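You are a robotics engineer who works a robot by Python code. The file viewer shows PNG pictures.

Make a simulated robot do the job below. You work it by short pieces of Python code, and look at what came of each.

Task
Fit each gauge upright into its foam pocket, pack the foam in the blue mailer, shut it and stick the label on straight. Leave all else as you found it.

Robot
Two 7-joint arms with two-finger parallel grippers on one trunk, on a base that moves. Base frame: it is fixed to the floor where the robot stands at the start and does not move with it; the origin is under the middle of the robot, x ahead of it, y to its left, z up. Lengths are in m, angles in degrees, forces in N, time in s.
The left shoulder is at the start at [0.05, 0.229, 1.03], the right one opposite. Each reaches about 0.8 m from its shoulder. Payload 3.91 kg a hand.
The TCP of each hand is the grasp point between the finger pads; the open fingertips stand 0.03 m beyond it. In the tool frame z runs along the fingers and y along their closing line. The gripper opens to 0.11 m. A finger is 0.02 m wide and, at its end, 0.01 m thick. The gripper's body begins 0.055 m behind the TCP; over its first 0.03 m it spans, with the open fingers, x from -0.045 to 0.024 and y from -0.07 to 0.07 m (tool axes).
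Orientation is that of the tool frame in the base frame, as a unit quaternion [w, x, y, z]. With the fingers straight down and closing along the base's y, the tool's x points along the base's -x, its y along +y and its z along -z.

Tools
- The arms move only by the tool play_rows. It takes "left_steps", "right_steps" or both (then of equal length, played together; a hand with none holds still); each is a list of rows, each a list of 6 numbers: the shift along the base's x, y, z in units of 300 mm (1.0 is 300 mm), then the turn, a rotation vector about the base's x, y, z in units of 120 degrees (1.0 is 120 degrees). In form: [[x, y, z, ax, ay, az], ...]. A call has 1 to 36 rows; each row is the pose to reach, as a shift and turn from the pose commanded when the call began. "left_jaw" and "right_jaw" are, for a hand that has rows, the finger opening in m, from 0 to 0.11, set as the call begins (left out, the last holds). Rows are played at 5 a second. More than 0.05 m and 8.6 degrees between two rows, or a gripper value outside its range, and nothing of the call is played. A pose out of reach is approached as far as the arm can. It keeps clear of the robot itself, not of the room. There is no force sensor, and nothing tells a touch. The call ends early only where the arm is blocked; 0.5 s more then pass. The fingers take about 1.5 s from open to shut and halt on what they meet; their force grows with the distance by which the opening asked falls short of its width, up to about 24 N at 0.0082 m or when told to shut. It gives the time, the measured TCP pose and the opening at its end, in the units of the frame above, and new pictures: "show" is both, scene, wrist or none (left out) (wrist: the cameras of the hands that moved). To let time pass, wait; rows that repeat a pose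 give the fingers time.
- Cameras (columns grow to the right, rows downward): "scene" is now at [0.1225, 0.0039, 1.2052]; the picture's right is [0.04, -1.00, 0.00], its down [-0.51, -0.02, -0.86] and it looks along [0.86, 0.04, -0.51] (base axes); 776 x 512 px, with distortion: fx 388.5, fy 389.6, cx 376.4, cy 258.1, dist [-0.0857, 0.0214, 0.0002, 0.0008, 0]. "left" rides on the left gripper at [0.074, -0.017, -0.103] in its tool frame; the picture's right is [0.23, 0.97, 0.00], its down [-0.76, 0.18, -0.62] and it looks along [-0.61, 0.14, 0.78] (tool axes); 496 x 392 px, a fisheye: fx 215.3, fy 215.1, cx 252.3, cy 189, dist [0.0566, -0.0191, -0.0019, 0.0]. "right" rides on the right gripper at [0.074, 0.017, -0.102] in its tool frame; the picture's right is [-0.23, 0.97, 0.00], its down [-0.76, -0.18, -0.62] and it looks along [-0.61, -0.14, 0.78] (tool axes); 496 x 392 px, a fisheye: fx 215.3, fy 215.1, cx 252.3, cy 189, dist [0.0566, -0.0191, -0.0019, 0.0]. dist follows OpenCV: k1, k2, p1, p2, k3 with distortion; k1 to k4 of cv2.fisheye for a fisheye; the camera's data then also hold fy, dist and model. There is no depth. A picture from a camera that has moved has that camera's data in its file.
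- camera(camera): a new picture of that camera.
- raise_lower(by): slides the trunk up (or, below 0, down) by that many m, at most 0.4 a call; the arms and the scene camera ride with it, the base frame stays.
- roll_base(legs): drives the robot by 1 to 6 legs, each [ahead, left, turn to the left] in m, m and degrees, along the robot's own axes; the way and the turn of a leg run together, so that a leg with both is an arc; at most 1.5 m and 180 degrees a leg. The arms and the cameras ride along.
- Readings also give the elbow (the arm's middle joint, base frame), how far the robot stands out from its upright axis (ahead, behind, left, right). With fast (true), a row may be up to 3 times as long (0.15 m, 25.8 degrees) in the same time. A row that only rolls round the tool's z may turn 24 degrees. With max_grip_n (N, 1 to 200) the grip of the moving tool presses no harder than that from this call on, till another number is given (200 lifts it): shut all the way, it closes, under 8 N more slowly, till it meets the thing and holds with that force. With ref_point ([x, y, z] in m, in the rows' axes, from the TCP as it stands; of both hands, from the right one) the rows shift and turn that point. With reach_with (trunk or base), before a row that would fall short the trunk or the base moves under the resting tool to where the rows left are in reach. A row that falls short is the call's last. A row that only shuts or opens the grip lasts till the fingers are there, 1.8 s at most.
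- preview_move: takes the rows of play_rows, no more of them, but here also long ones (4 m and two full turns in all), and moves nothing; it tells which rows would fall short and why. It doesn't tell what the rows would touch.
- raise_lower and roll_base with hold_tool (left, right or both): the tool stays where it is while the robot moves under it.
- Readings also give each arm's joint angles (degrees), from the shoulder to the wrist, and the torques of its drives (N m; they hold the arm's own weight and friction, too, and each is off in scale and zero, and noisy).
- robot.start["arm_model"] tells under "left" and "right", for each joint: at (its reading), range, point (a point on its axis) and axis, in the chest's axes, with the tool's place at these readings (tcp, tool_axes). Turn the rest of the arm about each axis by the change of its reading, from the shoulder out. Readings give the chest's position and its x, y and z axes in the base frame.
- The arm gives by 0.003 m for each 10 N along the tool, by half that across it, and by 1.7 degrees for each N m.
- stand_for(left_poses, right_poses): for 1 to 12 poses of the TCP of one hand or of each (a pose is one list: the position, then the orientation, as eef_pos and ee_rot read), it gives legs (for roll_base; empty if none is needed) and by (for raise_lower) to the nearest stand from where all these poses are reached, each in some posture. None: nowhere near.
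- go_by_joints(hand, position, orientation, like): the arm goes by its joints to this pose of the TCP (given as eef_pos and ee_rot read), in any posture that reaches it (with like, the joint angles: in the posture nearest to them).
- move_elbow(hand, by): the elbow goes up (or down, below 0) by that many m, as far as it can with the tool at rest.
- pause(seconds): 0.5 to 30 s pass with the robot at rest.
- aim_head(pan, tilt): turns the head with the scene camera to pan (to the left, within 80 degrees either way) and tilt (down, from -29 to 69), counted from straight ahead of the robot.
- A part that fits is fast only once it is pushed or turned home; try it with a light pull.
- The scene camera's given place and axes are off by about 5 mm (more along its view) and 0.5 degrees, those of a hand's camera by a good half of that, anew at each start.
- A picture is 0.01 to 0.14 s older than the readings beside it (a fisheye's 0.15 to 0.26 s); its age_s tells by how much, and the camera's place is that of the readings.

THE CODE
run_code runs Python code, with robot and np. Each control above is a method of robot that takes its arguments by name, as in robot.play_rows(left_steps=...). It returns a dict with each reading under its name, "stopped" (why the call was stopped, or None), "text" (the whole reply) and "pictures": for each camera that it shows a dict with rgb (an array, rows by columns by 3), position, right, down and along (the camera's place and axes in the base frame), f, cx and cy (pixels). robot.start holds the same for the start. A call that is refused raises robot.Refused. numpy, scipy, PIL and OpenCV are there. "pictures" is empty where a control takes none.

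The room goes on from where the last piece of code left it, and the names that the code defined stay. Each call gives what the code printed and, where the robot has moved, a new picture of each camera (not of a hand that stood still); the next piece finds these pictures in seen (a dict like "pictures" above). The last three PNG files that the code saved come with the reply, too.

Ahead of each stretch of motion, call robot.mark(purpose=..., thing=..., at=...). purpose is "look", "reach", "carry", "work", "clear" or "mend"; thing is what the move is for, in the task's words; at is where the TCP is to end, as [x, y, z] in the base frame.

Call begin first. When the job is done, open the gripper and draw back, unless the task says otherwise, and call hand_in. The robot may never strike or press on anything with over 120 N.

Request:
begin()

```text
The code runs in /workdir/runs/start0.
time: 0.0
left_eef_pos: [0.3892, 0.1493, 1.0412]
left_ee_rot: [0.001, -0.001, 1.0, 0.0]
left_width: 0.1102
left_joint angles: [112.0, 39.4, -78.8, 105.2, -66.0, 108.8, -108.4]
left_joint torques: [9.81, -0.34, 5.94, -1.62, -0.02, -0.02, -0.09]
left_elbow: [0.2819, 0.4115, 1.1268]
right_eef_pos: [0.3415, -0.0864, 1.0331]
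right_ee_rot: [0.0, 0.0, 1.0, 0.001]
right_width: 0.1102
right_joint angles: [101.9, 28.2, -65.1, 111.3, -67.4, 113.6, -89.7]
right_joint torques: [12.75, 0.22, 4.61, -1.93, -0.07, 0.02, 0.11]
right_elbow: [0.3249, -0.3578, 1.0967]
trunk travel left (down, up): [-0.25, 0.253]
robot x, y, heading: [-0.002, -0.0006, -0.2]
stands out: [0.434, 0.295, 0.475, 0.426]
chest position: [0.0012, 0.0007, 1.0295]
chest axes: [[1.0, 0.0, 0.0], [0.0, 1.0, 0.0], [0.0, 0.0, 1.0]]
head pan, tilt: [2.4, 30.6]
at 0 s; pictures: scene, right, left
```

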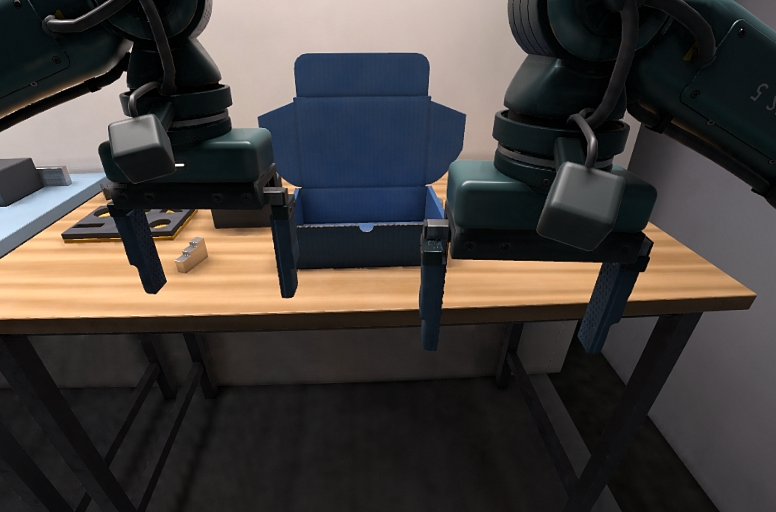

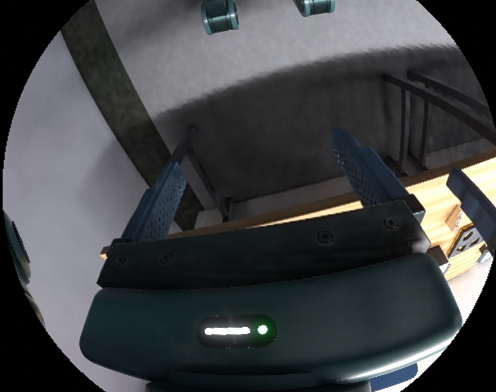

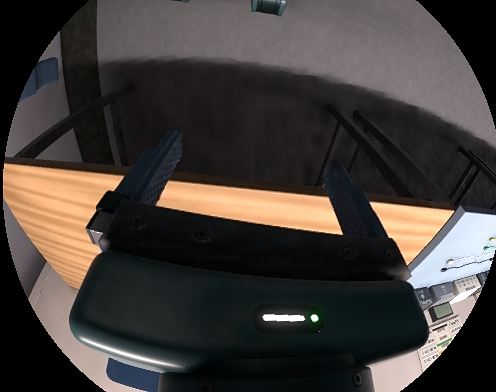

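```python
import os, json
from PIL import Image
import cv2
print(os.getcwd())
s=robot.start
for k,v in s.items():
    if k=='pictures':
        for c,p in v.items():
            print(c,{kk:(vv if kk!='rgb' else vv.shape) for kk,vv in p.items()})
    else: print(k, v)
im=s['pictures']['scene']['rgb']
Image.fromarray(im).crop((0,100,500,350)).resize((1500,750),Image.LANCZOS).save('a.png')
print([m for m in dir(robot) if not m.startswith('_')])
```

```text
/workdir/runs/start0
stopped None
text time: 0.0
left_eef_pos: [0.3892, 0.1493, 1.0412]
left_ee_rot: [0.001, -0.001, 1.0, 0.0]
left_width: 0.1102
left_joint angles: [112.0, 39.4, -78.8, 105.2, -66.0, 108.8, -108.4]
left_joint torques: [9.81, -0.34, 5.94, -1.62, -0.02, -0.02, -0.09]
left_elbow: [0.2819, 0.4115, 1.1268]
right_eef_pos: [0.3415, -0.0864, 1.0331]
right_ee_rot: [0.0, 0.0, 1.0, 0.001]
right_width: 0.1102
right_joint angles: [101.9, 28.2, -65.1, 111.3, -67.4, 113.6, -89.7]
right_joint torques: [12.75, 0.22, 4.61, -1.93, -0.07, 0.02, 0.11]
right_elbow: [0.3249, -0.3578, 1.0967]
trunk travel left (down, up): [-0.25, 0.253]
robot x, y, heading: [-0.002, -0.0006, -0.2]
stands out: [0.434, 0.295, 0.475, 0.426]
chest position: [0.0012, 0.0007, 1.0295]
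chest axes: [[1.0, 0.0, 0.0], [0.0, 1.0, 0.0], [0.0, 0.0, 1.0]]
head pan, tilt: [2.4, 30.6]
time 0.0
left_eef_pos [0.3892, 0.1493, 1.0412]
left_ee_rot [0.001, -0.001, 1.0, 0.0]
left_width 0.1102
left_joint angles [112.0, 39.4, -78.8, 105.2, -66.0, 108.8, -108.4]
left_joint torques [9.81, -0.34, 5.94, -1.62, -0.02, -0.02, -0.09]
left_elbow [0.2819, 0.4115, 1.1268]
right_eef_pos [0.3415, -0.0864, 1.0331]
right_ee_rot [0.0, 0.0, 1.0, 0.001]
right_width 0.1102
right_joint angles [101.9, 28.2, -65.1, 111.3, -67.4, 113.6, -89.7]
right_joint torques [12.75, 0.22, 4.61, -1.93, -0.07, 0.02, 0.11]
right_elbow [0.3249, -0.3578, 1.0967]
trunk travel left (down, up) [-0.25, 0.253]
robot x, y, heading [-0.002, -0.0006, -0.2]
stands out [0.434, 0.295, 0.475, 0.426]
chest position [0.0012, 0.0007, 1.0295]
chest axes [[1.0, 0.0, 0.0], [0.0, 1.0, 0.0], [0.0, 0.0, 1.0]]
head pan, tilt [2.4, 30.6]
scene {'position': array([0.1225, 0.0039, 1.2052]), 'right': array([ 0.0417, -0.9991,  0.    ]), 'down': array([-0.5079, -0.0212, -0.8612]), 'along': array([ 0.8604,  0.0359, -0.5083]), 'f': 388.5, 'cx': 376.4, 'cy': 258.1, 'fy': 389.6, 'dist': array([-0.0857,  0.0214,  0.0002,  0.0008,  0.    ]), 'model': 'radial', 'age_s': 0.04, 'rgb': (512, 776, 3)}
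right {'position': array([ 0.2675, -0.0714,  1.1357]), 'right': array([0.2277, 0.9737, 0.0011]), 'down': array([ 0.7618, -0.1788,  0.6227]), 'along': array([ 0.6064, -0.141 , -0.7825]), 'f': 215.3, 'cx': 252.3, 'cy': 189.0, 'fy': 215.1, 'dist': array([ 0.0566, -0.0191, -0.0019,  0.    ]), 'model': 'fisheye', 'age_s': 0.248, 'rgb': (392, 496, 3)}
left {'position': array([0.3159, 0.1328, 1.1447]), 'right': array([-2.285e-01,  9.735e-01, -1.000e-04]), 'down': array([0.7608, 0.1786, 0.624 ]), 'along': array([ 0.6075,  0.1425, -0.7814]), 'f': 215.3, 'cx': 252.3, 'cy': 189.0, 'fy': 215.1, 'dist': array([ 0.0566, -0.0191, -0.0019,  0.    ]), 'model': 'fisheye', 'age_s': 0.171, 'rgb': (392, 496, 3)}
arm_model {'left': {'at': [111.99, 39.38, -78.83, 105.19, -65.95, 108.79, -108.43], 'range': [[-66.0, 170.0], [-23.0, 147.0], [-147.0, 147.0], [2.0, 144.0], [-164.0, 164.0], [-115.0, 115.0], [-172.0, 172.0]], 'point': [[0.05, 0.1646, 0.0], [0.05, 0.229, 0.0], [0.1167, 0.288, 0.0269], [0.2823, 0.4105, 0.098], [0.3275, 0.3326, 0.1367], [0.3885, 0.1494, 0.2024], [0.3886, 0.1494, 0.1474]], 'axis': [[0.0, -1.0, 0.0], [-0.3744, 0.0, 0.9273], [-0.7168, -0.6344, -0.2894], [0.4813, -0.1497, -0.8637], [-0.2993, 0.898, -0.3224], [0.9485, 0.3167, 0.0018], [-0.0018, -0.0002, 1.0]], 'slides': [False, False, False, False, False, False, False], 'tcp': [0.3889, 0.1494, 0.0124], 'tool_axes': [[-1.0, -0.0006, -0.0018], [-0.0006, 1.0, 0.0002], [0.0018, 0.0002, -1.0]]}, 'right': {'at': [101.87, 28.16, -65.07, 111.27, -67.44, 113.55, -89.72], 'range': [[-66.0, 170.0], [-23.0, 147.0], [-147.0, 147.0], [2.0, 144.0], [-164.0, 164.0], [-115.0, 115.0], [-172.0, 172.0]], 'point': [[0.05, -0.1646, 0.0], [0.05, -0.229, 0.0], [0.1302, -0.2729, 0.0169], [0.3241, -0.3593, 0.0662], [0.3423, -0.2744, 0.1117], [0.3415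, -0.0875, 0.1934], [0.3415, -0.0874, 0.1384]], 'axis': [[0.0, -1.0, 0.0], [0.2057, 0.0, -0.9786], [0.8628, -0.472, 0.1813], [-0.3812, -0.3716, 0.8465], [-0.0035, 0.9162, 0.4006], [-1.0, -0.0043, 0.0011], [-0.0011, 0.0011, -1.0]], 'slides': [False, False, False, False, False, False, False], 'tcp': [0.3413, -0.0872, 0.0034], 'tool_axes': [[-1.0, 0.0006, 0.0011], [0.0006, 1.0, 0.0011], [-0.0011, 0.0011, -1.0]]}}
['Refused', 'start']
at 0 s; pictures: a.png
```

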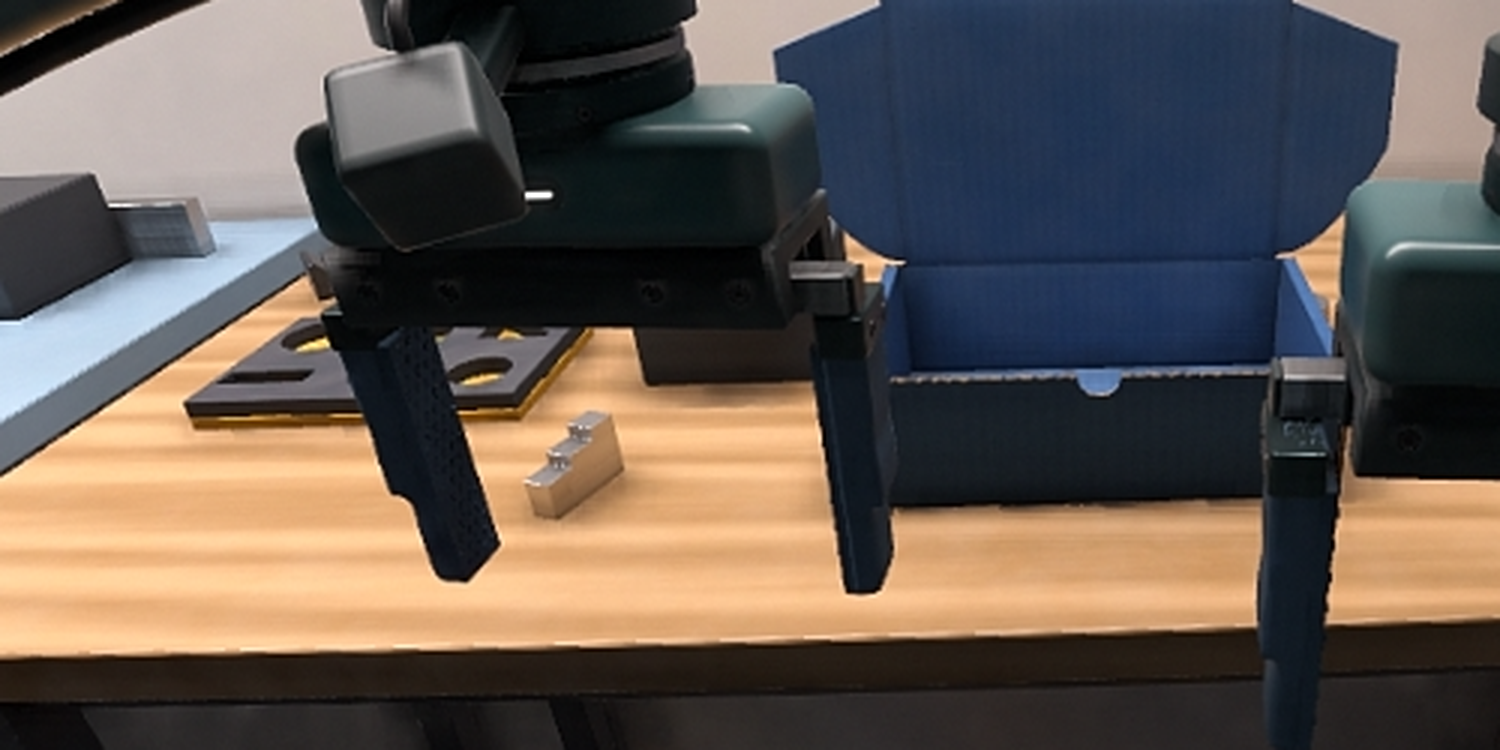

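```python
from scipy.spatial.transform import Rotation as Rot
from scipy.optimize import least_squares
np.set_printoptions(precision=4,suppress=True,linewidth=150)
def KD(p):
    K=np.array([[p['f'],0,p['cx']],[0,p.get('fy',p['f']),p['cy']],[0,0,1.]])
    return K,np.array(p['dist'],float)
def Rcam(p):
    M=np.array([p['right'],p['down'],p['along']],float).T
    u,_,vt=np.linalg.svd(M); return u@vt
def ray(p,uv):
    K,D=KD(p); pt=np.array(uv,float).reshape(-1,1,2)
    if p['model']=='fisheye':
        q=pt.reshape(-1,2); x=(q[:,0]-K[0,2])/K[0,0]; y=(q[:,1]-K[1,2])/K[1,1]
        td=np.hypot(x,y); t=td.copy()
        for i in range(20):
            f=t*(1+D[0]*t**2+D[1]*t**4+D[2]*t**6+D[3]*t**8)-td
            t=t-f/(1+3*D[0]*t**2+5*D[1]*t**4+7*D[2]*t**6+9*D[3]*t**8)
        sc=np.sin(t)/np.maximum(td,1e-9)
        d=np.c_[x*sc,y*sc,np.cos(t)]
    else:
        n=cv2.undistortPointsIter(pt,K,D,None,None,(cv2.TERM_CRITERIA_COUNT|cv2.TERM_CRITERIA_EPS,50,1e-9)).reshape(-1,2)
        d=np.c_[n,np.ones(len(n))]; d/=np.linalg.norm(d,axis=1)[:,None]
    d=d@Rcam(p).T
    return d[0] if np.ndim(uv)==1 else d
def onz(p,uv,z):
    d=ray(p,uv); o=np.array(p['position'])
    t=(z-o[2])/d[...,2]
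    return o+d*np.asarray(t)[...,None]
def proj(p,X):
    X=np.array(X,float); one=X.ndim==1; X=X.reshape(-1,3)
    c=(X-np.array(p['position']))@Rcam(p); K,D=KD(p)
    if p['model']=='fisheye':
        r=np.hypot(c[:,0],c[:,1]); t=np.arctan2(r,c[:,2])
        td=t*(1+D[0]*t**2+D[1]*t**4+D[2]*t**6+D[3]*t**8)
        x=c[:,0]/np.maximum(r,1e-12)*td; y=c[:,1]/np.maximum(r,1e-12)*td
    else:
        x=c[:,0]/c[:,2]; y=c[:,1]/c[:,2]; r2=x*x+y*y
        k=1+D[0]*r2+D[1]*r2**2+D[4]*r2**3
        x,y=x*k+2*D[2]*x*y+D[3]*(r2+2*x*x), y*k+D[2]*(r2+2*y*y)+2*D[3]*x*y
    uv=np.c_[K[0,0]*x+K[0,2],K[1,1]*y+K[1,2]]
    return uv[0] if one else uv
def tri(obs):
    A=np.zeros((3,3)); b=np.zeros(3)
    for p,uv in obs:
        d=ray(p,uv); M=np.eye(3)-np.outer(d,d); A+=M; b+=M@np.array(p['position'])
    X=np.linalg.solve(A,b)
    return X,[np.round(proj(p,X)-np.array(uv),1) for p,uv in obs]
def crop(p,box,scale,name,grid=0,gamma=1.0,pts=None,lines=None):
    from PIL import ImageDraw
    im=p['rgb'] if isinstance(p,dict) else p
    if gamma!=1.0: im=(255*(im/255.)**gamma).astype(np.uint8)
    x0,y0,x1,y1=box
    I=Image.fromarray(im).crop(box).resize((int((x1-x0)*scale),int((y1-y0)*scale)),Image.BICUBIC)
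    d=ImageDraw.Draw(I)
    f=lambda u,v:((u-x0+0.5)*scale,(v-y0+0.5)*scale)
    if grid:
        for u in range((x0//grid+1)*grid,x1,grid):
            a=f(u,0)[0]; d.line([(a,0),(a,8)],fill=(255,255,0)); d.text((a+2,8),str(u),fill=(255,255,0))
            for v in range((y0//grid+1)*grid,y1,grid):
                b=f(0,v)[1]; d.line([(a-2,b),(a+2,b)],fill=(0,255,0)); d.line([(a,b-2),(a,b+2)],fill=(0,255,0))
        for v in range((y0//grid+1)*grid,y1,grid):
            b=f(0,v)[1]; d.line([(0,b),(8,b)],fill=(255,255,0)); d.text((10,b-5),str(v),fill=(255,255,0))
    if pts is not None:
        for (u,v) in pts:
            a,b=f(u,v); d.ellipse([a-2,b-2,a+2,b+2],outline=(255,0,0))
    if lines is not None:
        for L in lines:
            d.line([f(u,v) for u,v in L],fill=(255,0,0))
    if name: I.save(name)
    return I
P0=s['pictures']
sc=P0['scene']
# table front-right corner in scene and right cam
print(tri([(sc,(755,294)),(P0['right'],(101,253))]))
print(onz(sc,(500,386),0), onz(sc,(211,397),0))
for z in (0.75,0.8,0.85,0.9):
    print(z,onz(sc,(755,294),z),onz(sc,(400,307),z),onz(sc,(0,320),z), onz(P0['left'],(250,188),z),onz(P0['left'],(100,170),z))
```

```text
(array([ 0.5665, -0.5203,  0.8944]), [array([-0.9,  1.3]), array([-0.4,  0.8])])
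[ 1.1891 -0.4418  0.    ] [1.0829 0.6847 0.    ]
0.75 [ 0.7778 -0.77    0.75  ] [ 0.7125 -0.0164  0.75  ] [0.6297 0.7505 0.75  ] [0.6211 0.1989 0.75  ] [ 0.651  -0.1867  0.75  ]
0.8 [ 0.7058 -0.685   0.8   ] [ 0.6477 -0.0142  0.8   ] [0.574  0.6685 0.8   ] [0.5824 0.1905 0.8   ] [ 0.6086 -0.1462  0.8   ]
0.85 [ 0.6339 -0.6     0.85  ] [ 0.5829 -0.012   0.85  ] [0.5183 0.5865 0.85  ] [0.5437 0.1821 0.85  ] [ 0.5661 -0.1057  0.85  ]
0.9 [ 0.5619 -0.515   0.9   ] [ 0.5181 -0.0097  0.9   ] [0.4626 0.5045 0.9   ] [0.5051 0.1738 0.9   ] [ 0.5237 -0.0652  0.9   ]
at 0 s; pictures: none, as the robot has not moved
```

```python
robot.mark(purpose="look",thing="gauges, foam, mailer and label on the table",at=[0.389,0.149,1.26])
r=robot.raise_lower(by=0.22)
print(r['text'])
P1=robot.camera(camera='scene')['pictures']['scene']
r=robot.aim_head(pan=12,tilt=45)
print(r['text'])
P2=r['pictures']['scene']
crop(P1,(0,200,776,512),2,'a.png')
```

```text
time: 3.4
left_eef_pos: [0.3887, 0.1489, 1.263]
left_ee_rot: [0.001, -0.002, 1.0, 0.0]
left_width: 0.1102
left_joint angles: [112.2, 39.4, -79.0, 105.2, -65.8, 108.7, -108.4]
left_joint torques: [9.96, -0.54, 6.15, -2.32, 0.1, 0.04, -0.13]
left_elbow: [0.2814, 0.4079, 1.3491]
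right_eef_pos: [0.3426, -0.0862, 1.2529]
right_ee_rot: [0.0, 0.001, 1.0, 0.001]
right_width: 0.1102
right_joint angles: [101.8, 28.1, -65.0, 111.2, -67.5, 113.6, -89.7]
right_joint torques: [13.11, -0.32, 5.1, -2.52, 0.01, 0.06, 0.12]
right_elbow: [0.3253, -0.358, 1.3186]
trunk travel left (down, up): [-0.47, 0.033]
robot x, y, heading: [-0.002, -0.0006, -0.2]
stands out: [0.434, 0.295, 0.475, 0.426]
chest position: [-0.0007, -0.0, 1.2501]
chest axes: [[1.0, 0.0, -0.0001], [0.0, 1.0, 0.0], [0.0001, 0.0, 1.0]]
head pan, tilt: [2.4, 30.6]
time: 4.5
left_eef_pos: [0.3885, 0.1489, 1.2629]
left_ee_rot: [0.001, -0.001, 1.0, 0.0]
left_width: 0.1102
left_joint angles: [112.1, 39.4, -79.0, 105.2, -65.9, 108.7, -108.5]
left_joint torques: [9.59, -0.33, 6.08, -1.88, 0.06, -0.04, -0.07]
left_elbow: [0.2814, 0.4079, 1.3491]
right_eef_pos: [0.3425, -0.0862, 1.253]
right_ee_rot: [0.0, 0.0, 1.0, 0.001]
right_width: 0.1102
right_joint angles: [101.8, 28.1, -65.0, 111.3, -67.5, 113.6, -89.7]
right_joint torques: [12.72, 0.47, 4.81, -2.24, -0.06, -0.03, 0.12]
right_elbow: [0.3253, -0.358, 1.3186]
trunk travel left (down, up): [-0.47, 0.033]
robot x, y, heading: [-0.002, -0.0006, -0.2]
stands out: [0.434, 0.295, 0.475, 0.426]
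chest position: [-0.0008, -0.0, 1.2501]
chest axes: [[1.0, 0.0, 0.0], [0.0, 1.0, 0.0], [0.0, 0.0, 1.0]]
head pan, tilt: [12.0, 45.0]
at 5 s; pictures: scene, right, left, a.png
```

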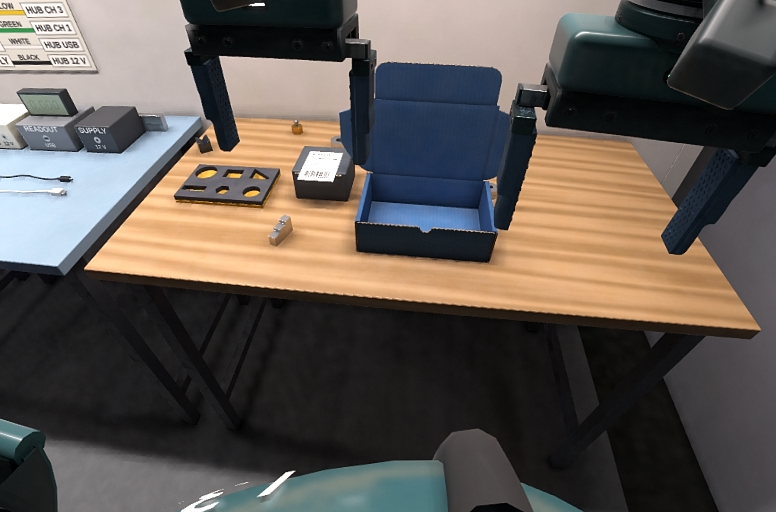

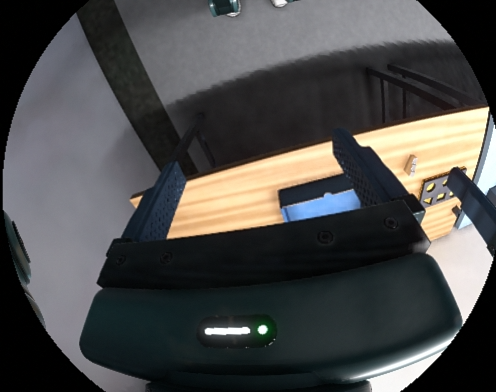

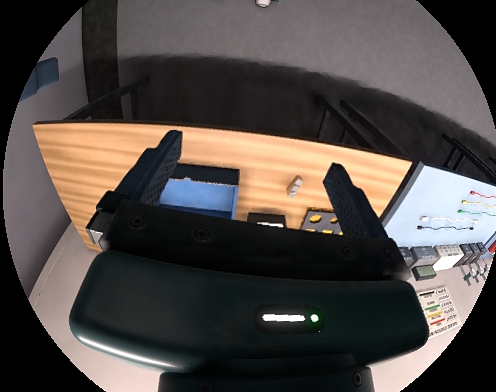

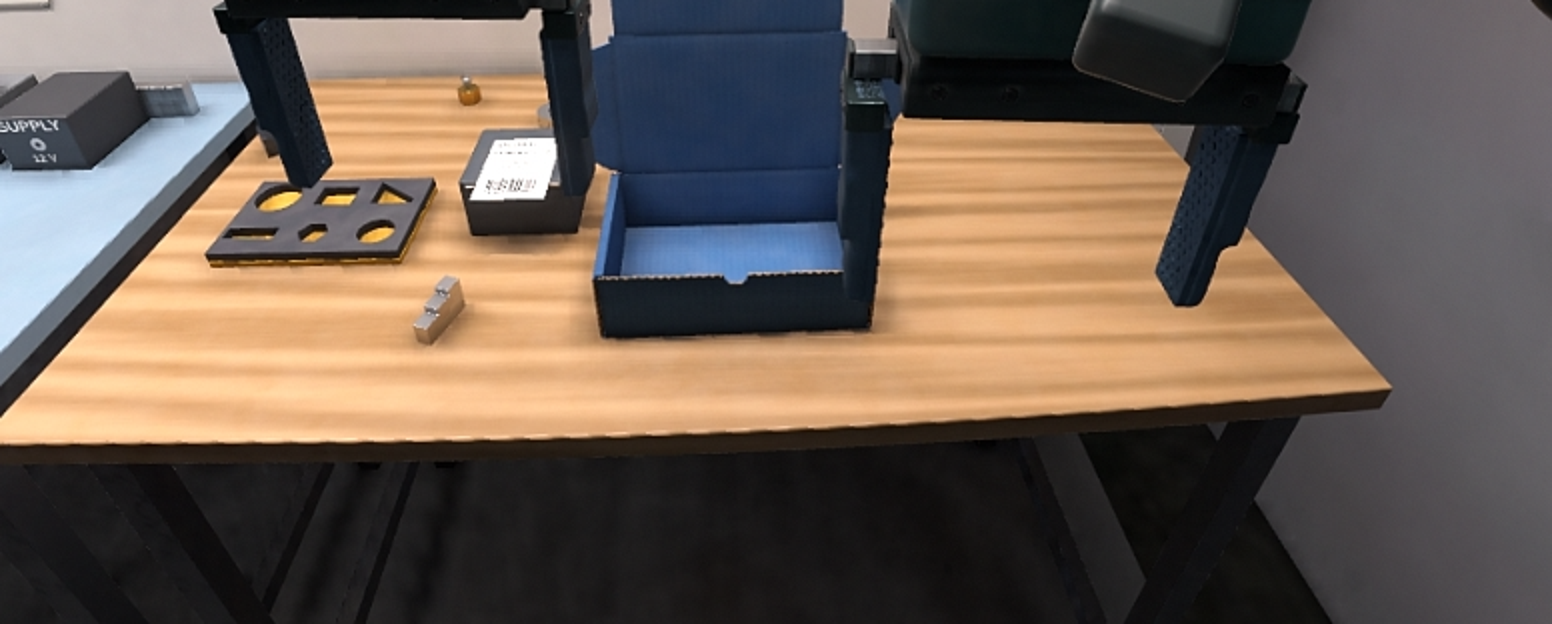

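```python
P2L=seen['left'];P2R=seen['right']
crop(P2,(160,100,380,260),7,'a.png',grid=20)
crop(P2,(330,50,550,270),5,'b.png',grid=20)
print({k:v for k,v in P2.items() if k!='rgb'})
print({k:v for k,v in P1.items() if k!='rgb'})
print(tri([(sc,(755,294)),(P2,(760,331)),(P1,(695.5,394.5))]))
for n,uv in dict(fl=(85,269),fr=(760,331),br=(629,142),bl=(215,118),step=(280,240),brass=(297,132),dark=(205,151),foamfl=(175,202),foamfr=(264,207),boxfl=(357,251),boxfr=(490,262),blkfl=(297,198),blkfr=(349,201)).items():
    print(n,onz(P2,uv,0.897))
```

```text
{'position': array([0.1113, 0.0174, 1.4025]), 'right': array([ 0.2075, -0.9782,  0.    ]), 'down': array([-0.692 , -0.1468, -0.7068]), 'along': array([ 0.6915,  0.1467, -0.7074]), 'f': 388.5, 'cx': 376.4, 'cy': 258.1, 'fy': 389.6, 'dist': array([-0.0857,  0.0214,  0.0002,  0.0008,  0.    ]), 'model': 'radial', 'age_s': 0.035}
{'position': array([0.1226, 0.0039, 1.4249]), 'right': array([ 0.0417, -0.9991,  0.    ]), 'down': array([-0.508 , -0.0212, -0.8611]), 'along': array([ 0.8604,  0.0359, -0.5084]), 'f': 388.5, 'cx': 376.4, 'cy': 258.1, 'fy': 389.6, 'dist': array([-0.0857,  0.0214,  0.0002,  0.0008,  0.    ]), 'model': 'radial', 'age_s': 0.029}
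(array([ 0.5866, -0.5469,  0.8818]), [array([1.4, 0.6]), array([-0.1, -0.8]), array([-0.8,  0.1])])
fl [0.464  0.6507 0.897 ]
fr [ 0.5711 -0.5297  0.897 ]
br [ 1.1958 -0.4694  0.897 ]
bl [1.0834 0.7177 0.897 ]
step [0.615  0.3156 0.897 ]
brass [1.0417 0.4399 0.897 ]
dark [0.8993 0.644  0.897 ]
foamfl [0.6842 0.5948 0.897 ]
foamfr [0.7063 0.3895 0.897 ]
boxfl [0.6162 0.1617 0.897 ]
boxfr [ 0.6388 -0.0836  0.897 ]
blkfl [0.7508 0.3309 0.897 ]
blkfr [0.7633 0.2163 0.897 ]
at 5 s; pictures: a.png, b.png
```

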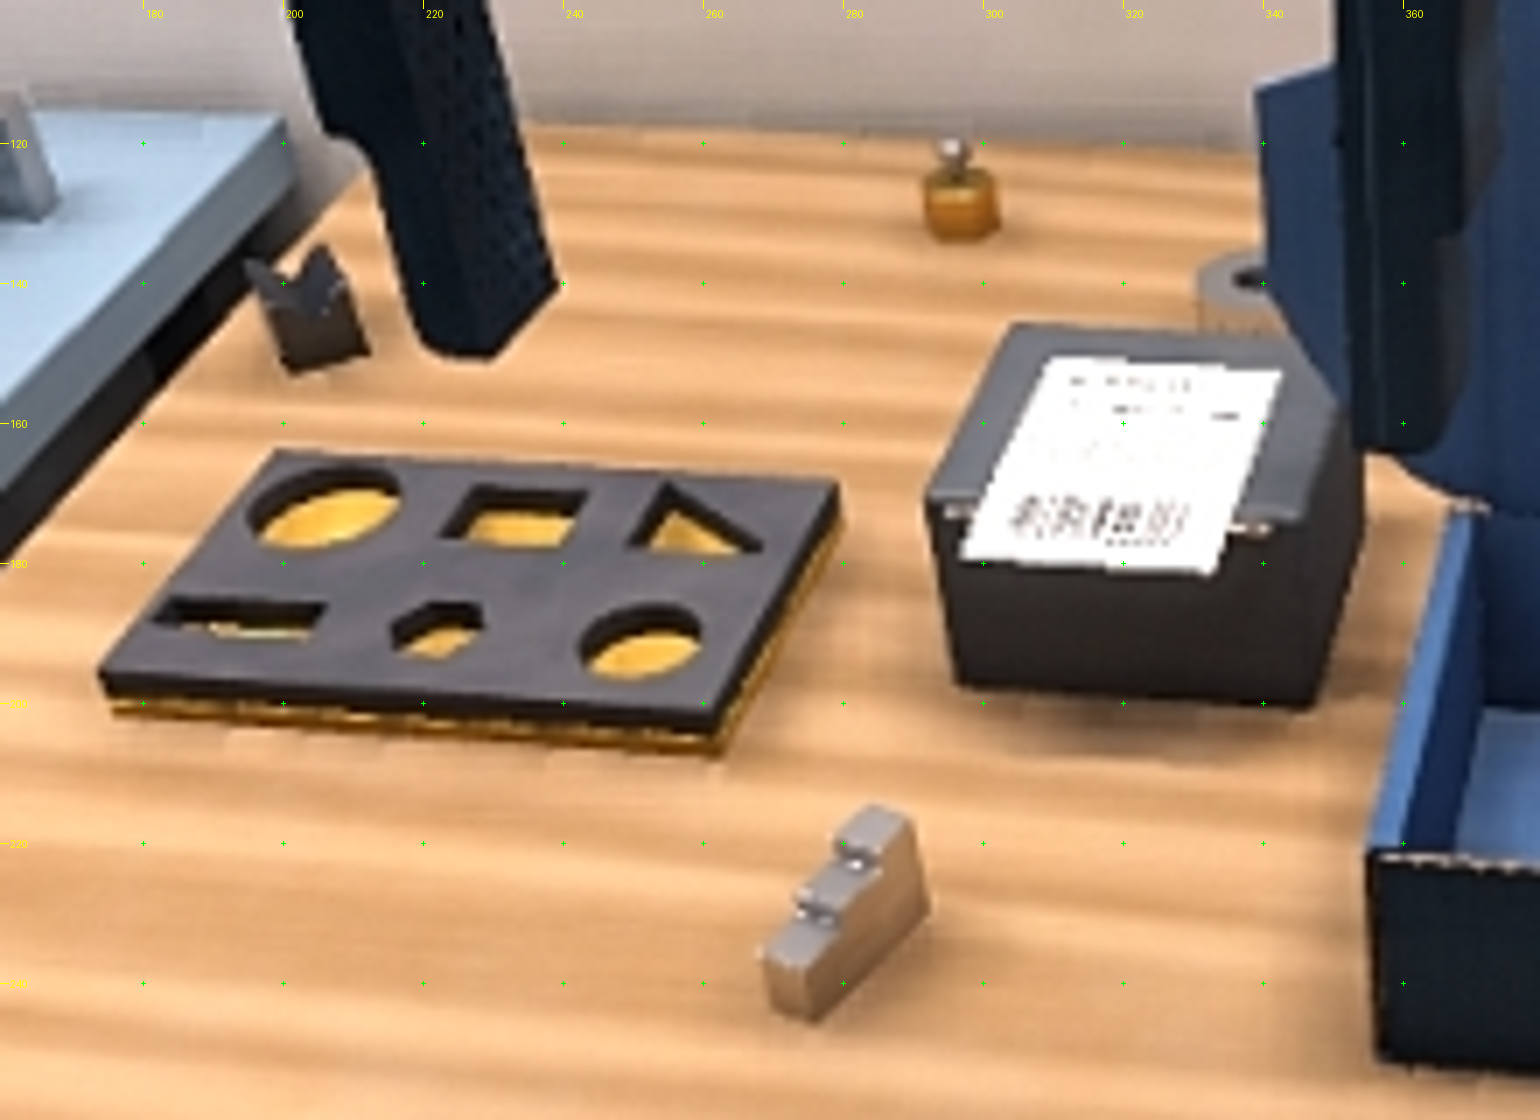

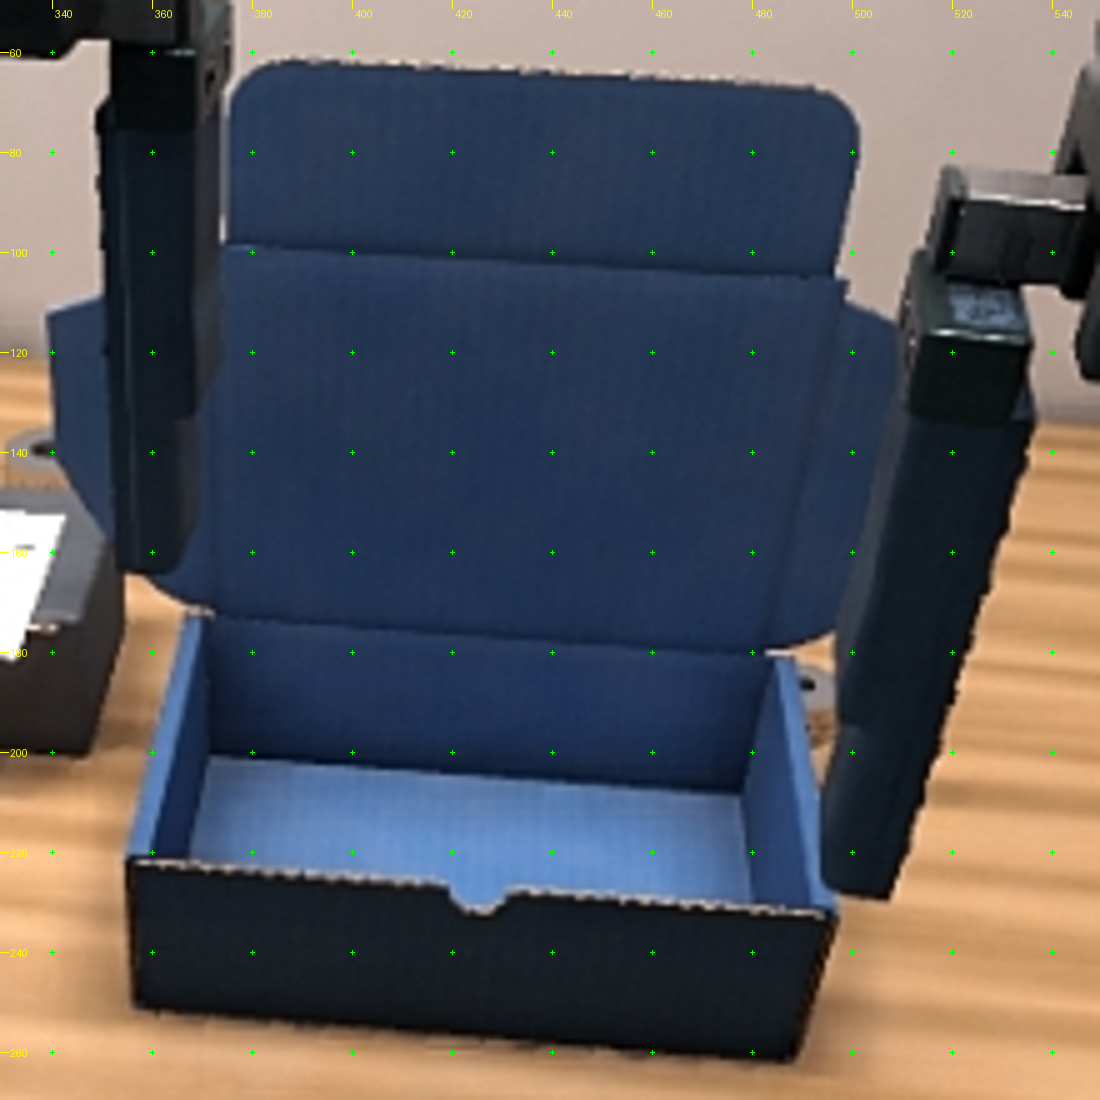

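```python
print('wheels',onz(P0['right'],(220,30),0.03),onz(P0['right'],(317,12),0.03),onz(P0['left'],(268,12),0.03))
print('legs feet',onz(P2,(234,428),0),onz(P2,(555,467),0),onz(P2,(192,421),0), onz(P2,(535,331),0))
print('wall', onz(P2,(664,500),0),onz(P2,(585,335),0))
crop(P0['right'],(120,0,400,100),5,'a.png',gamma=0.6)
crop(P2,(0,256,776,512),2,'b.png',gamma=0.5)
crop(P1,(200,200,520,380),4.5,'c.png',gamma=0.8)
q=[0,0,1,0]
print(robot.stand_for(left_poses=[[1.04,0.44,0.93]+q,[0.9,0.644,0.93]+q,[0.75,0.5,0.93]+q])['text'])
```

```text
wheels [ 0.1757 -0.2019  0.03  ] [0.1762 0.2575 0.03  ] [0.1602 0.1696 0.03  ]
legs feet [0.5262 0.6333 0.    ] [ 0.6264 -0.4953  0.    ] [0.513  0.7981 0.    ] [ 1.1875 -0.4607  0.    ]
wall [ 0.5832 -0.8465  0.    ] [ 1.2088 -0.6785  0.    ]
legs: [[0.3, 0.3, 0.0], [0.0, 0.0, -60.0]]
by: -0.1
at 5 s; pictures: scene, a.png, b.png, c.png
```

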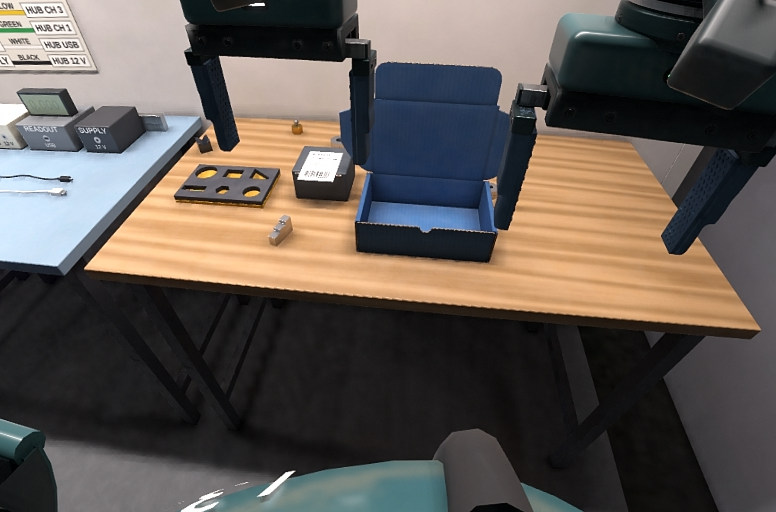

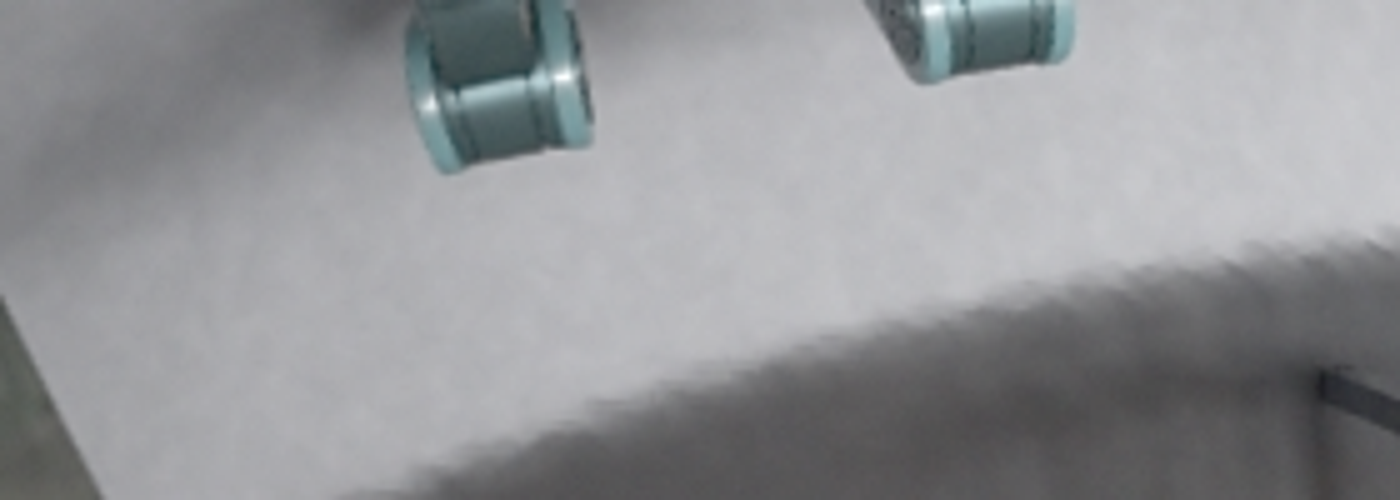

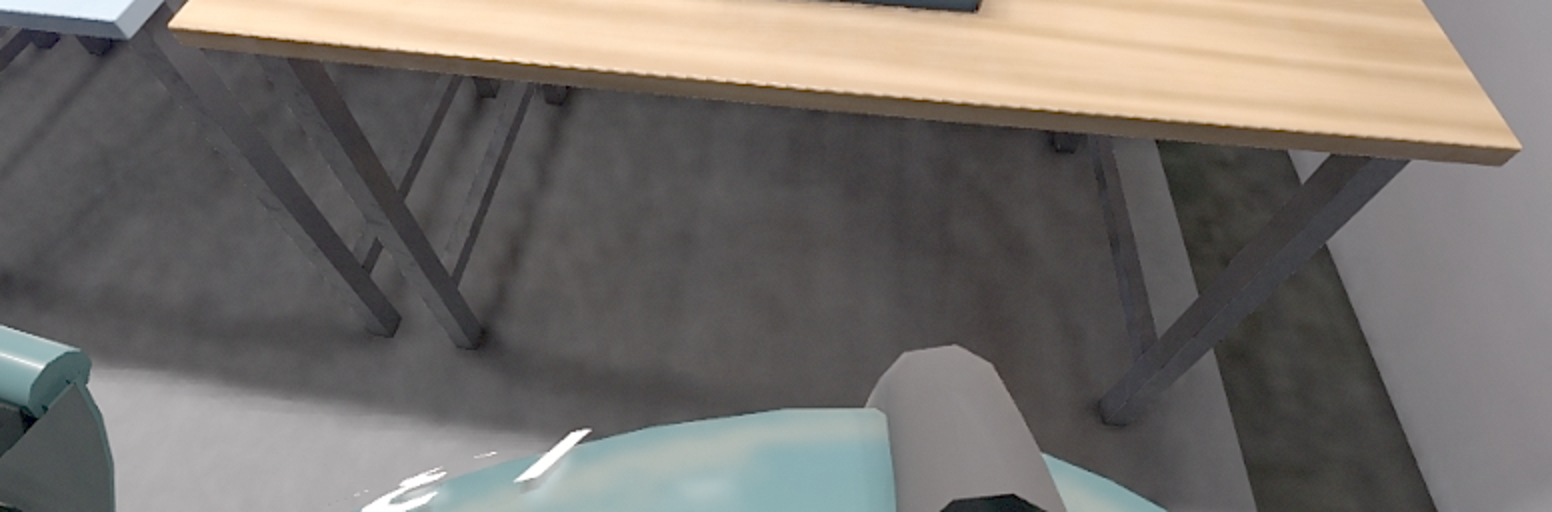

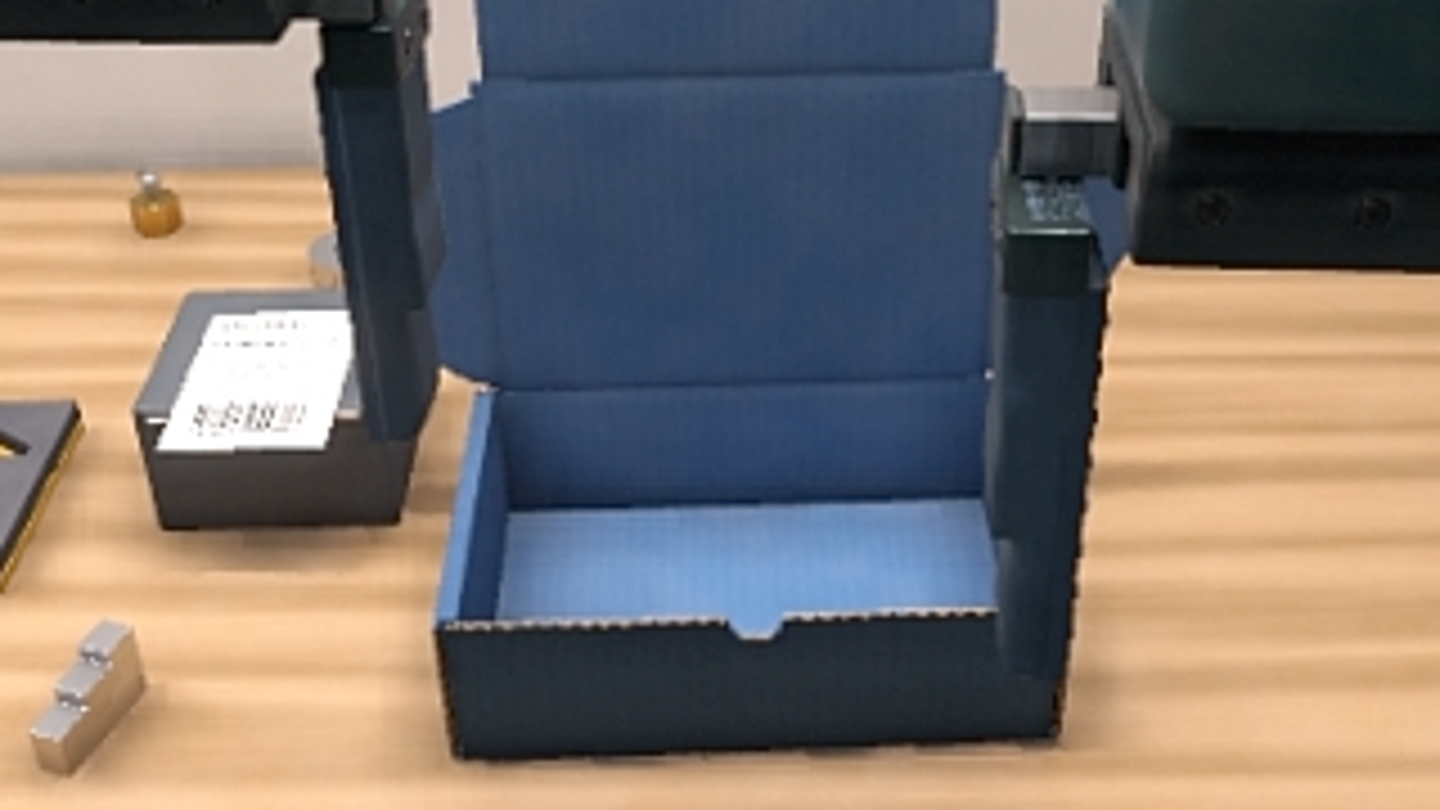

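```python
a=crop(P0['right'],(170,0,370,60),6,None,gamma=0.7,grid=20)
b=crop(P2R,(170,0,370,60),6,None,gamma=0.7,grid=20)
c=crop(P0['left'],(150,0,350,60),6,None,gamma=0.7,grid=20)
d=crop(P2L,(150,0,350,60),6,None,gamma=0.7,grid=20)
def stack(ims,name,horiz=False):
    if horiz:
        W=sum(i.width for i in ims);H=max(i.height for i in ims)
    else:
        W=max(i.width for i in ims);H=sum(i.height for i in ims)
    o=Image.new('RGB',(W,H));k=0
    for i in ims:
        o.paste(i,(k,0) if horiz else (0,k)); k+=i.width if horiz else i.height
    o.save(name)
stack([a,b,c,d],'a.png')
print(tri([(P0['right'],(317,12)),(P0['left'],(268,12))]))
print(tri([(P2R,(281,5)),(P2L,(265,6))]))
```

```text
(array([0.2048, 0.1591, 0.3598]), [array([-0. ,  0.4]), array([ 0.2, -0.4])])
(array([ 0.071 ,  0.157 , -0.1381]), [array([-0. ,  0.3]), array([ 0.1, -0.3])])
at 5 s; pictures: a.png
```

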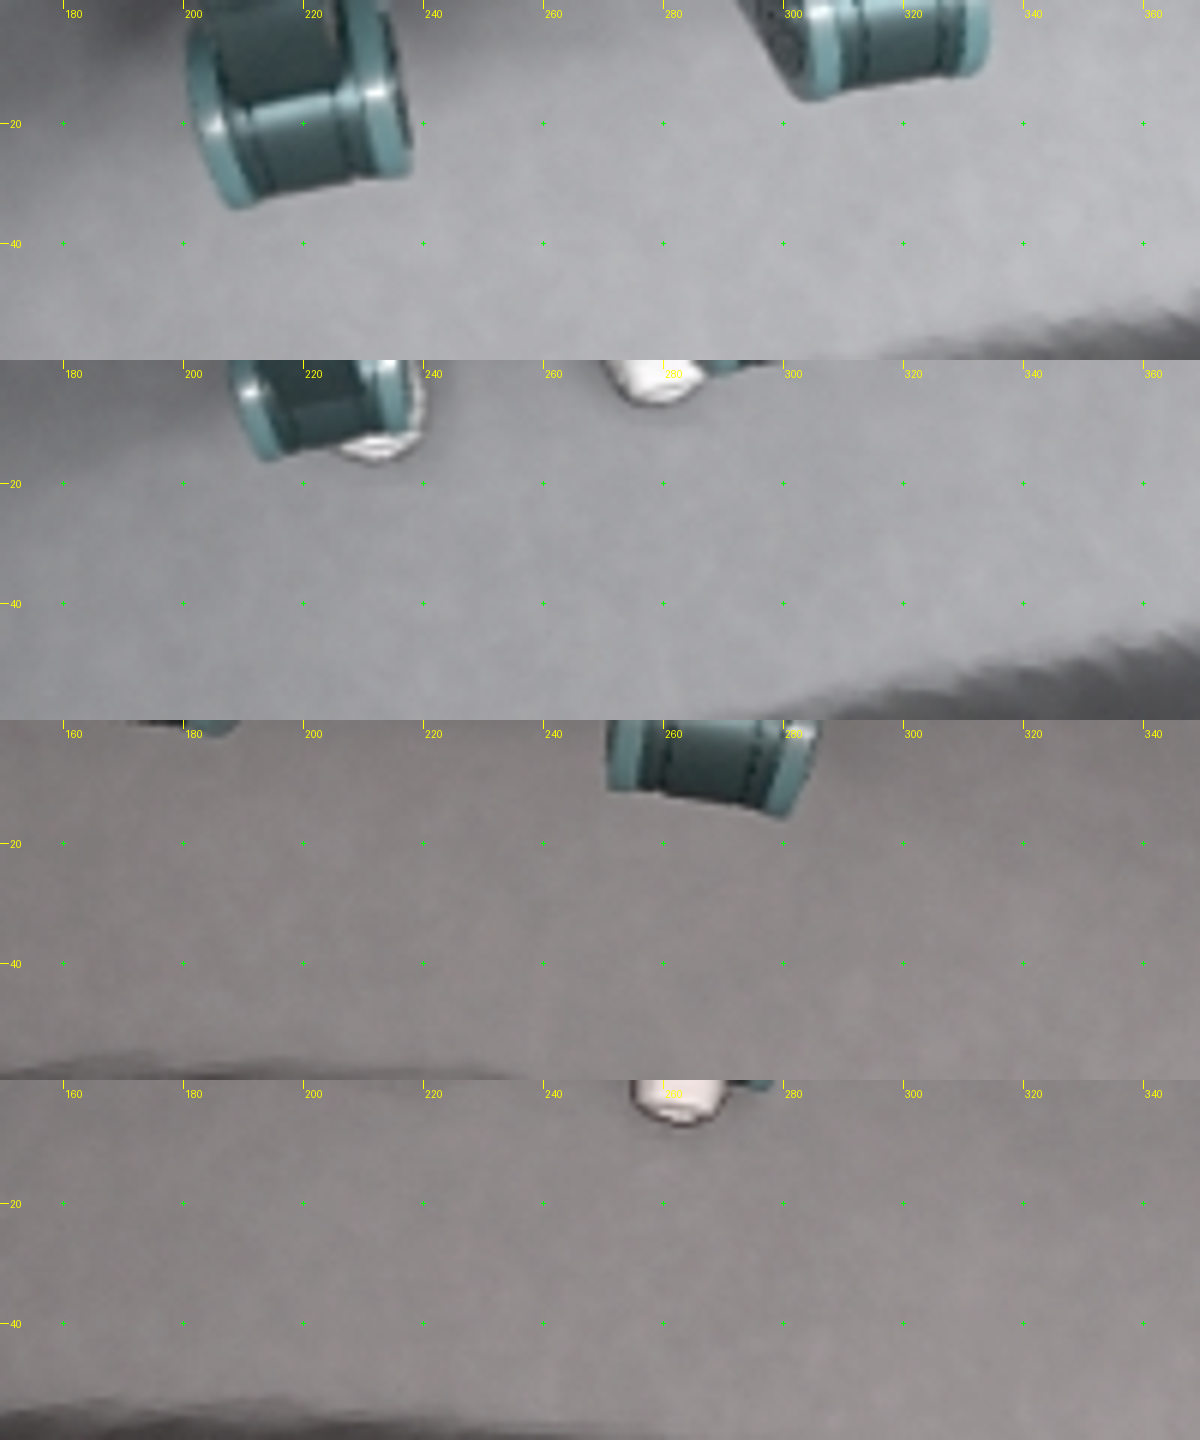

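```python
robot.mark(purpose="reach",thing="gauges and foam",at=[0.667,0.492,1.263])
r=robot.roll_base(legs=[[0.308,0.296,5.4]])
print(r['text'])
r=robot.aim_head(pan=0,tilt=52)
P3=r['pictures']['scene']
print({k:v for k,v in P3.items() if k!='rgb'})
crop(P3,(0,0,776,400),2,'a.png')
```

```text
time: 7.8
left_eef_pos: [0.6658, 0.4929, 1.2634]
left_ee_rot: [0.002, -0.047, 0.999, 0.0]
left_width: 0.1102
left_joint angles: [112.2, 39.4, -79.0, 105.2, -65.8, 108.7, -108.5]
left_joint torques: [9.5, -0.83, 5.75, -1.91, -0.02, -0.06, -0.04]
left_elbow: [0.5341, 0.7431, 1.3482]
right_eef_pos: [0.6392, 0.2533, 1.254]
right_ee_rot: [0.0, -0.047, 0.999, 0.001]
right_width: 0.1102
right_joint angles: [101.8, 28.1, -65.0, 111.2, -67.4, 113.6, -89.7]
right_joint torques: [12.26, 0.49, 5.06, -1.91, -0.1, -0.08, 0.18]
right_elbow: [0.6474, -0.0177, 1.3165]
trunk travel left (down, up): [-0.47, 0.033]
robot x, y, heading: [0.2904, 0.3063, 5.5]
stands out: [0.433, 0.295, 0.474, 0.426]
chest position: [0.293, 0.3077, 1.249]
chest axes: [[0.9957, 0.0928, 0.0007], [-0.0928, 0.9957, 0.0002], [-0.0006, -0.0002, 1.0]]
head pan, tilt: [12.0, 45.0]
{'position': array([0.3987, 0.3188, 1.3928]), 'right': array([ 0.0937, -0.9956,  0.    ]), 'down': array([-0.7831, -0.0737, -0.6175]), 'along': array([ 0.6148,  0.0579, -0.7865]), 'f': 388.5, 'cx': 376.4, 'cy': 258.1, 'fy': 389.6, 'dist': array([-0.0857,  0.0214,  0.0002,  0.0008,  0.    ]), 'model': 'radial', 'age_s': 0.053}
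at 9 s; pictures: scene, right, left, a.png
```

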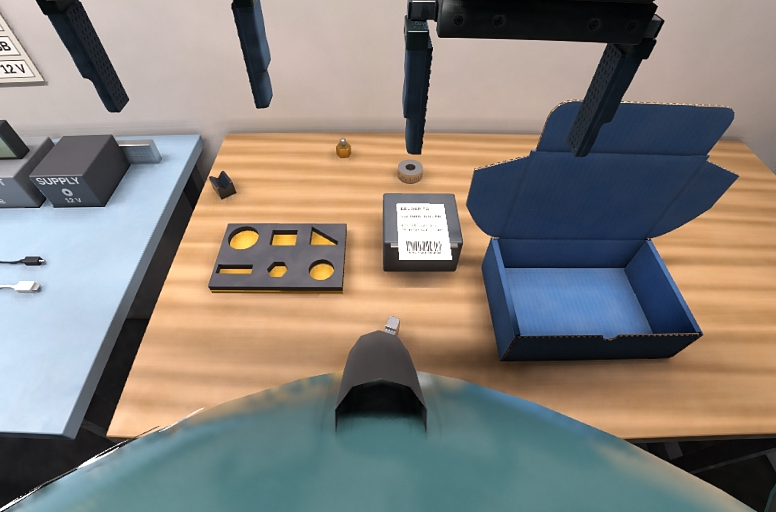

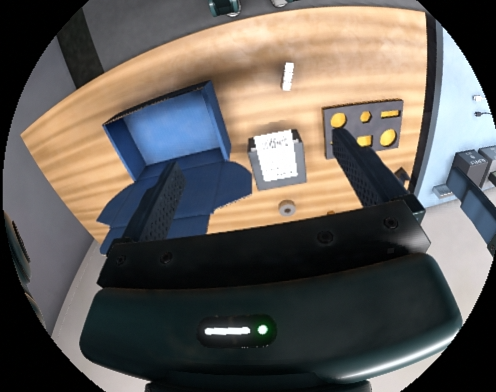

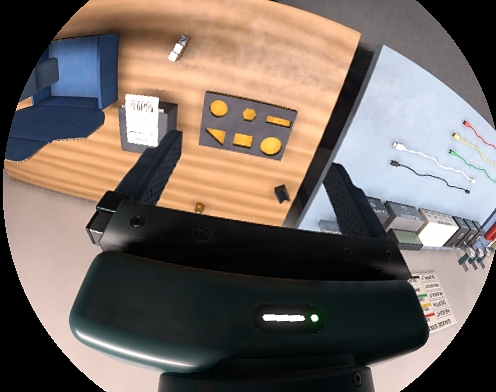

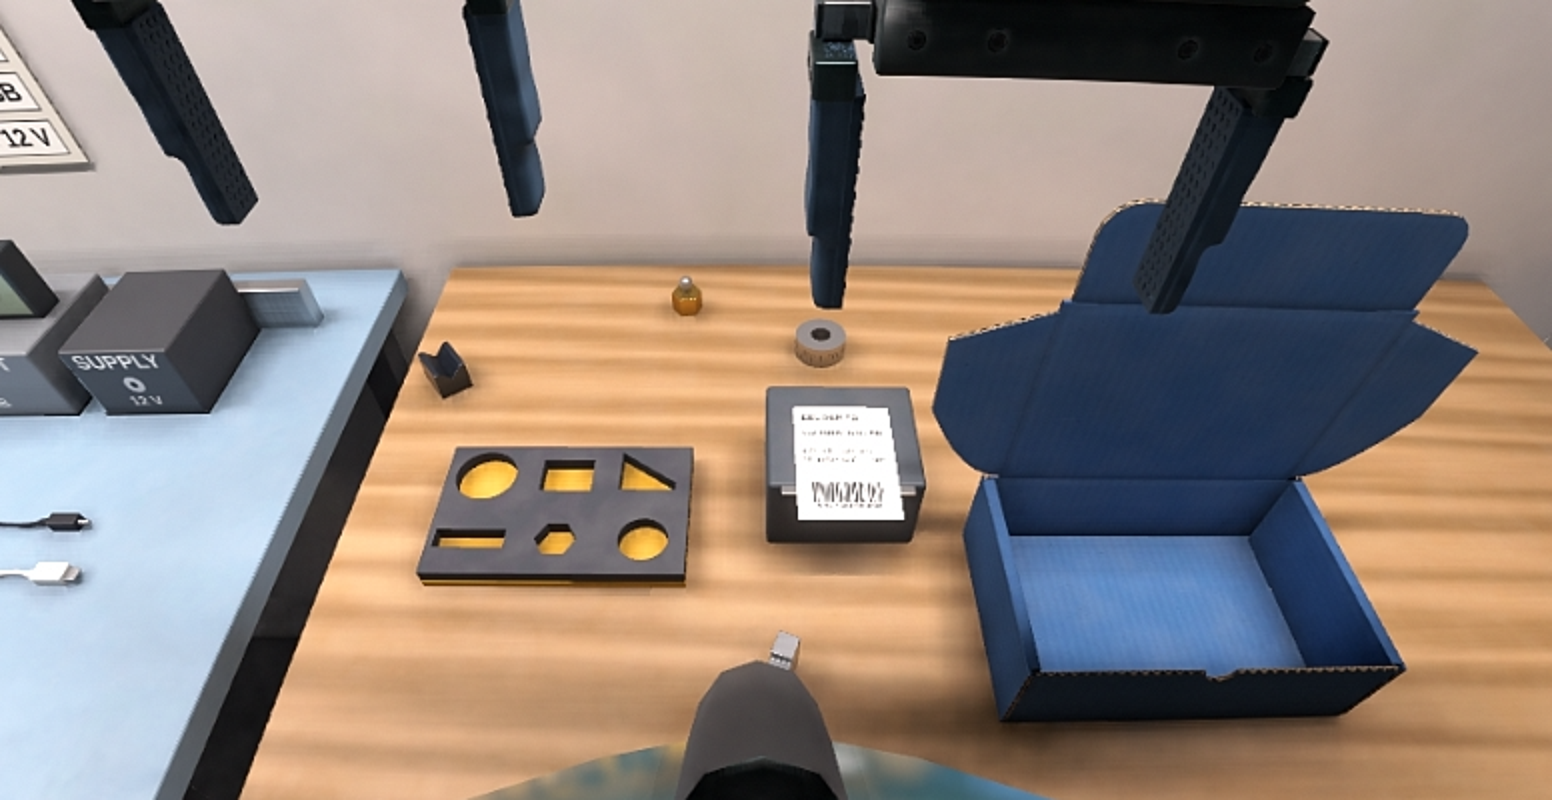

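```python
def avgpic(cam,n=4):
    ps=[robot.camera(camera=cam)['pictures'][cam] for i in range(n)]
    p=dict(ps[-1]); p['rgb']=np.mean([q['rgb'].astype(float) for q in ps],axis=0).round().astype(np.uint8)
    return p
P3=avgpic('scene');P3L=avgpic('left');P3R=avgpic('right')
crop(P3,(200,210,360,300),9,'a.png',grid=10,gamma=0.8)
stack([crop(P3,(200,160,250,210),10,None,grid=10,gamma=0.6),crop(P3,(320,125,370,175),10,None,grid=10,gamma=0.8),crop(P3,(385,145,435,195),10,None,grid=10)],'b.png',True)
crop(P3L,(160,25,310,225),7,'c.png',grid=10,gamma=0.8)
r=robot.camera(camera='left'); print(r['text'])
```

```text
taken
at 9 s; pictures: a.png, b.png, c.png
```

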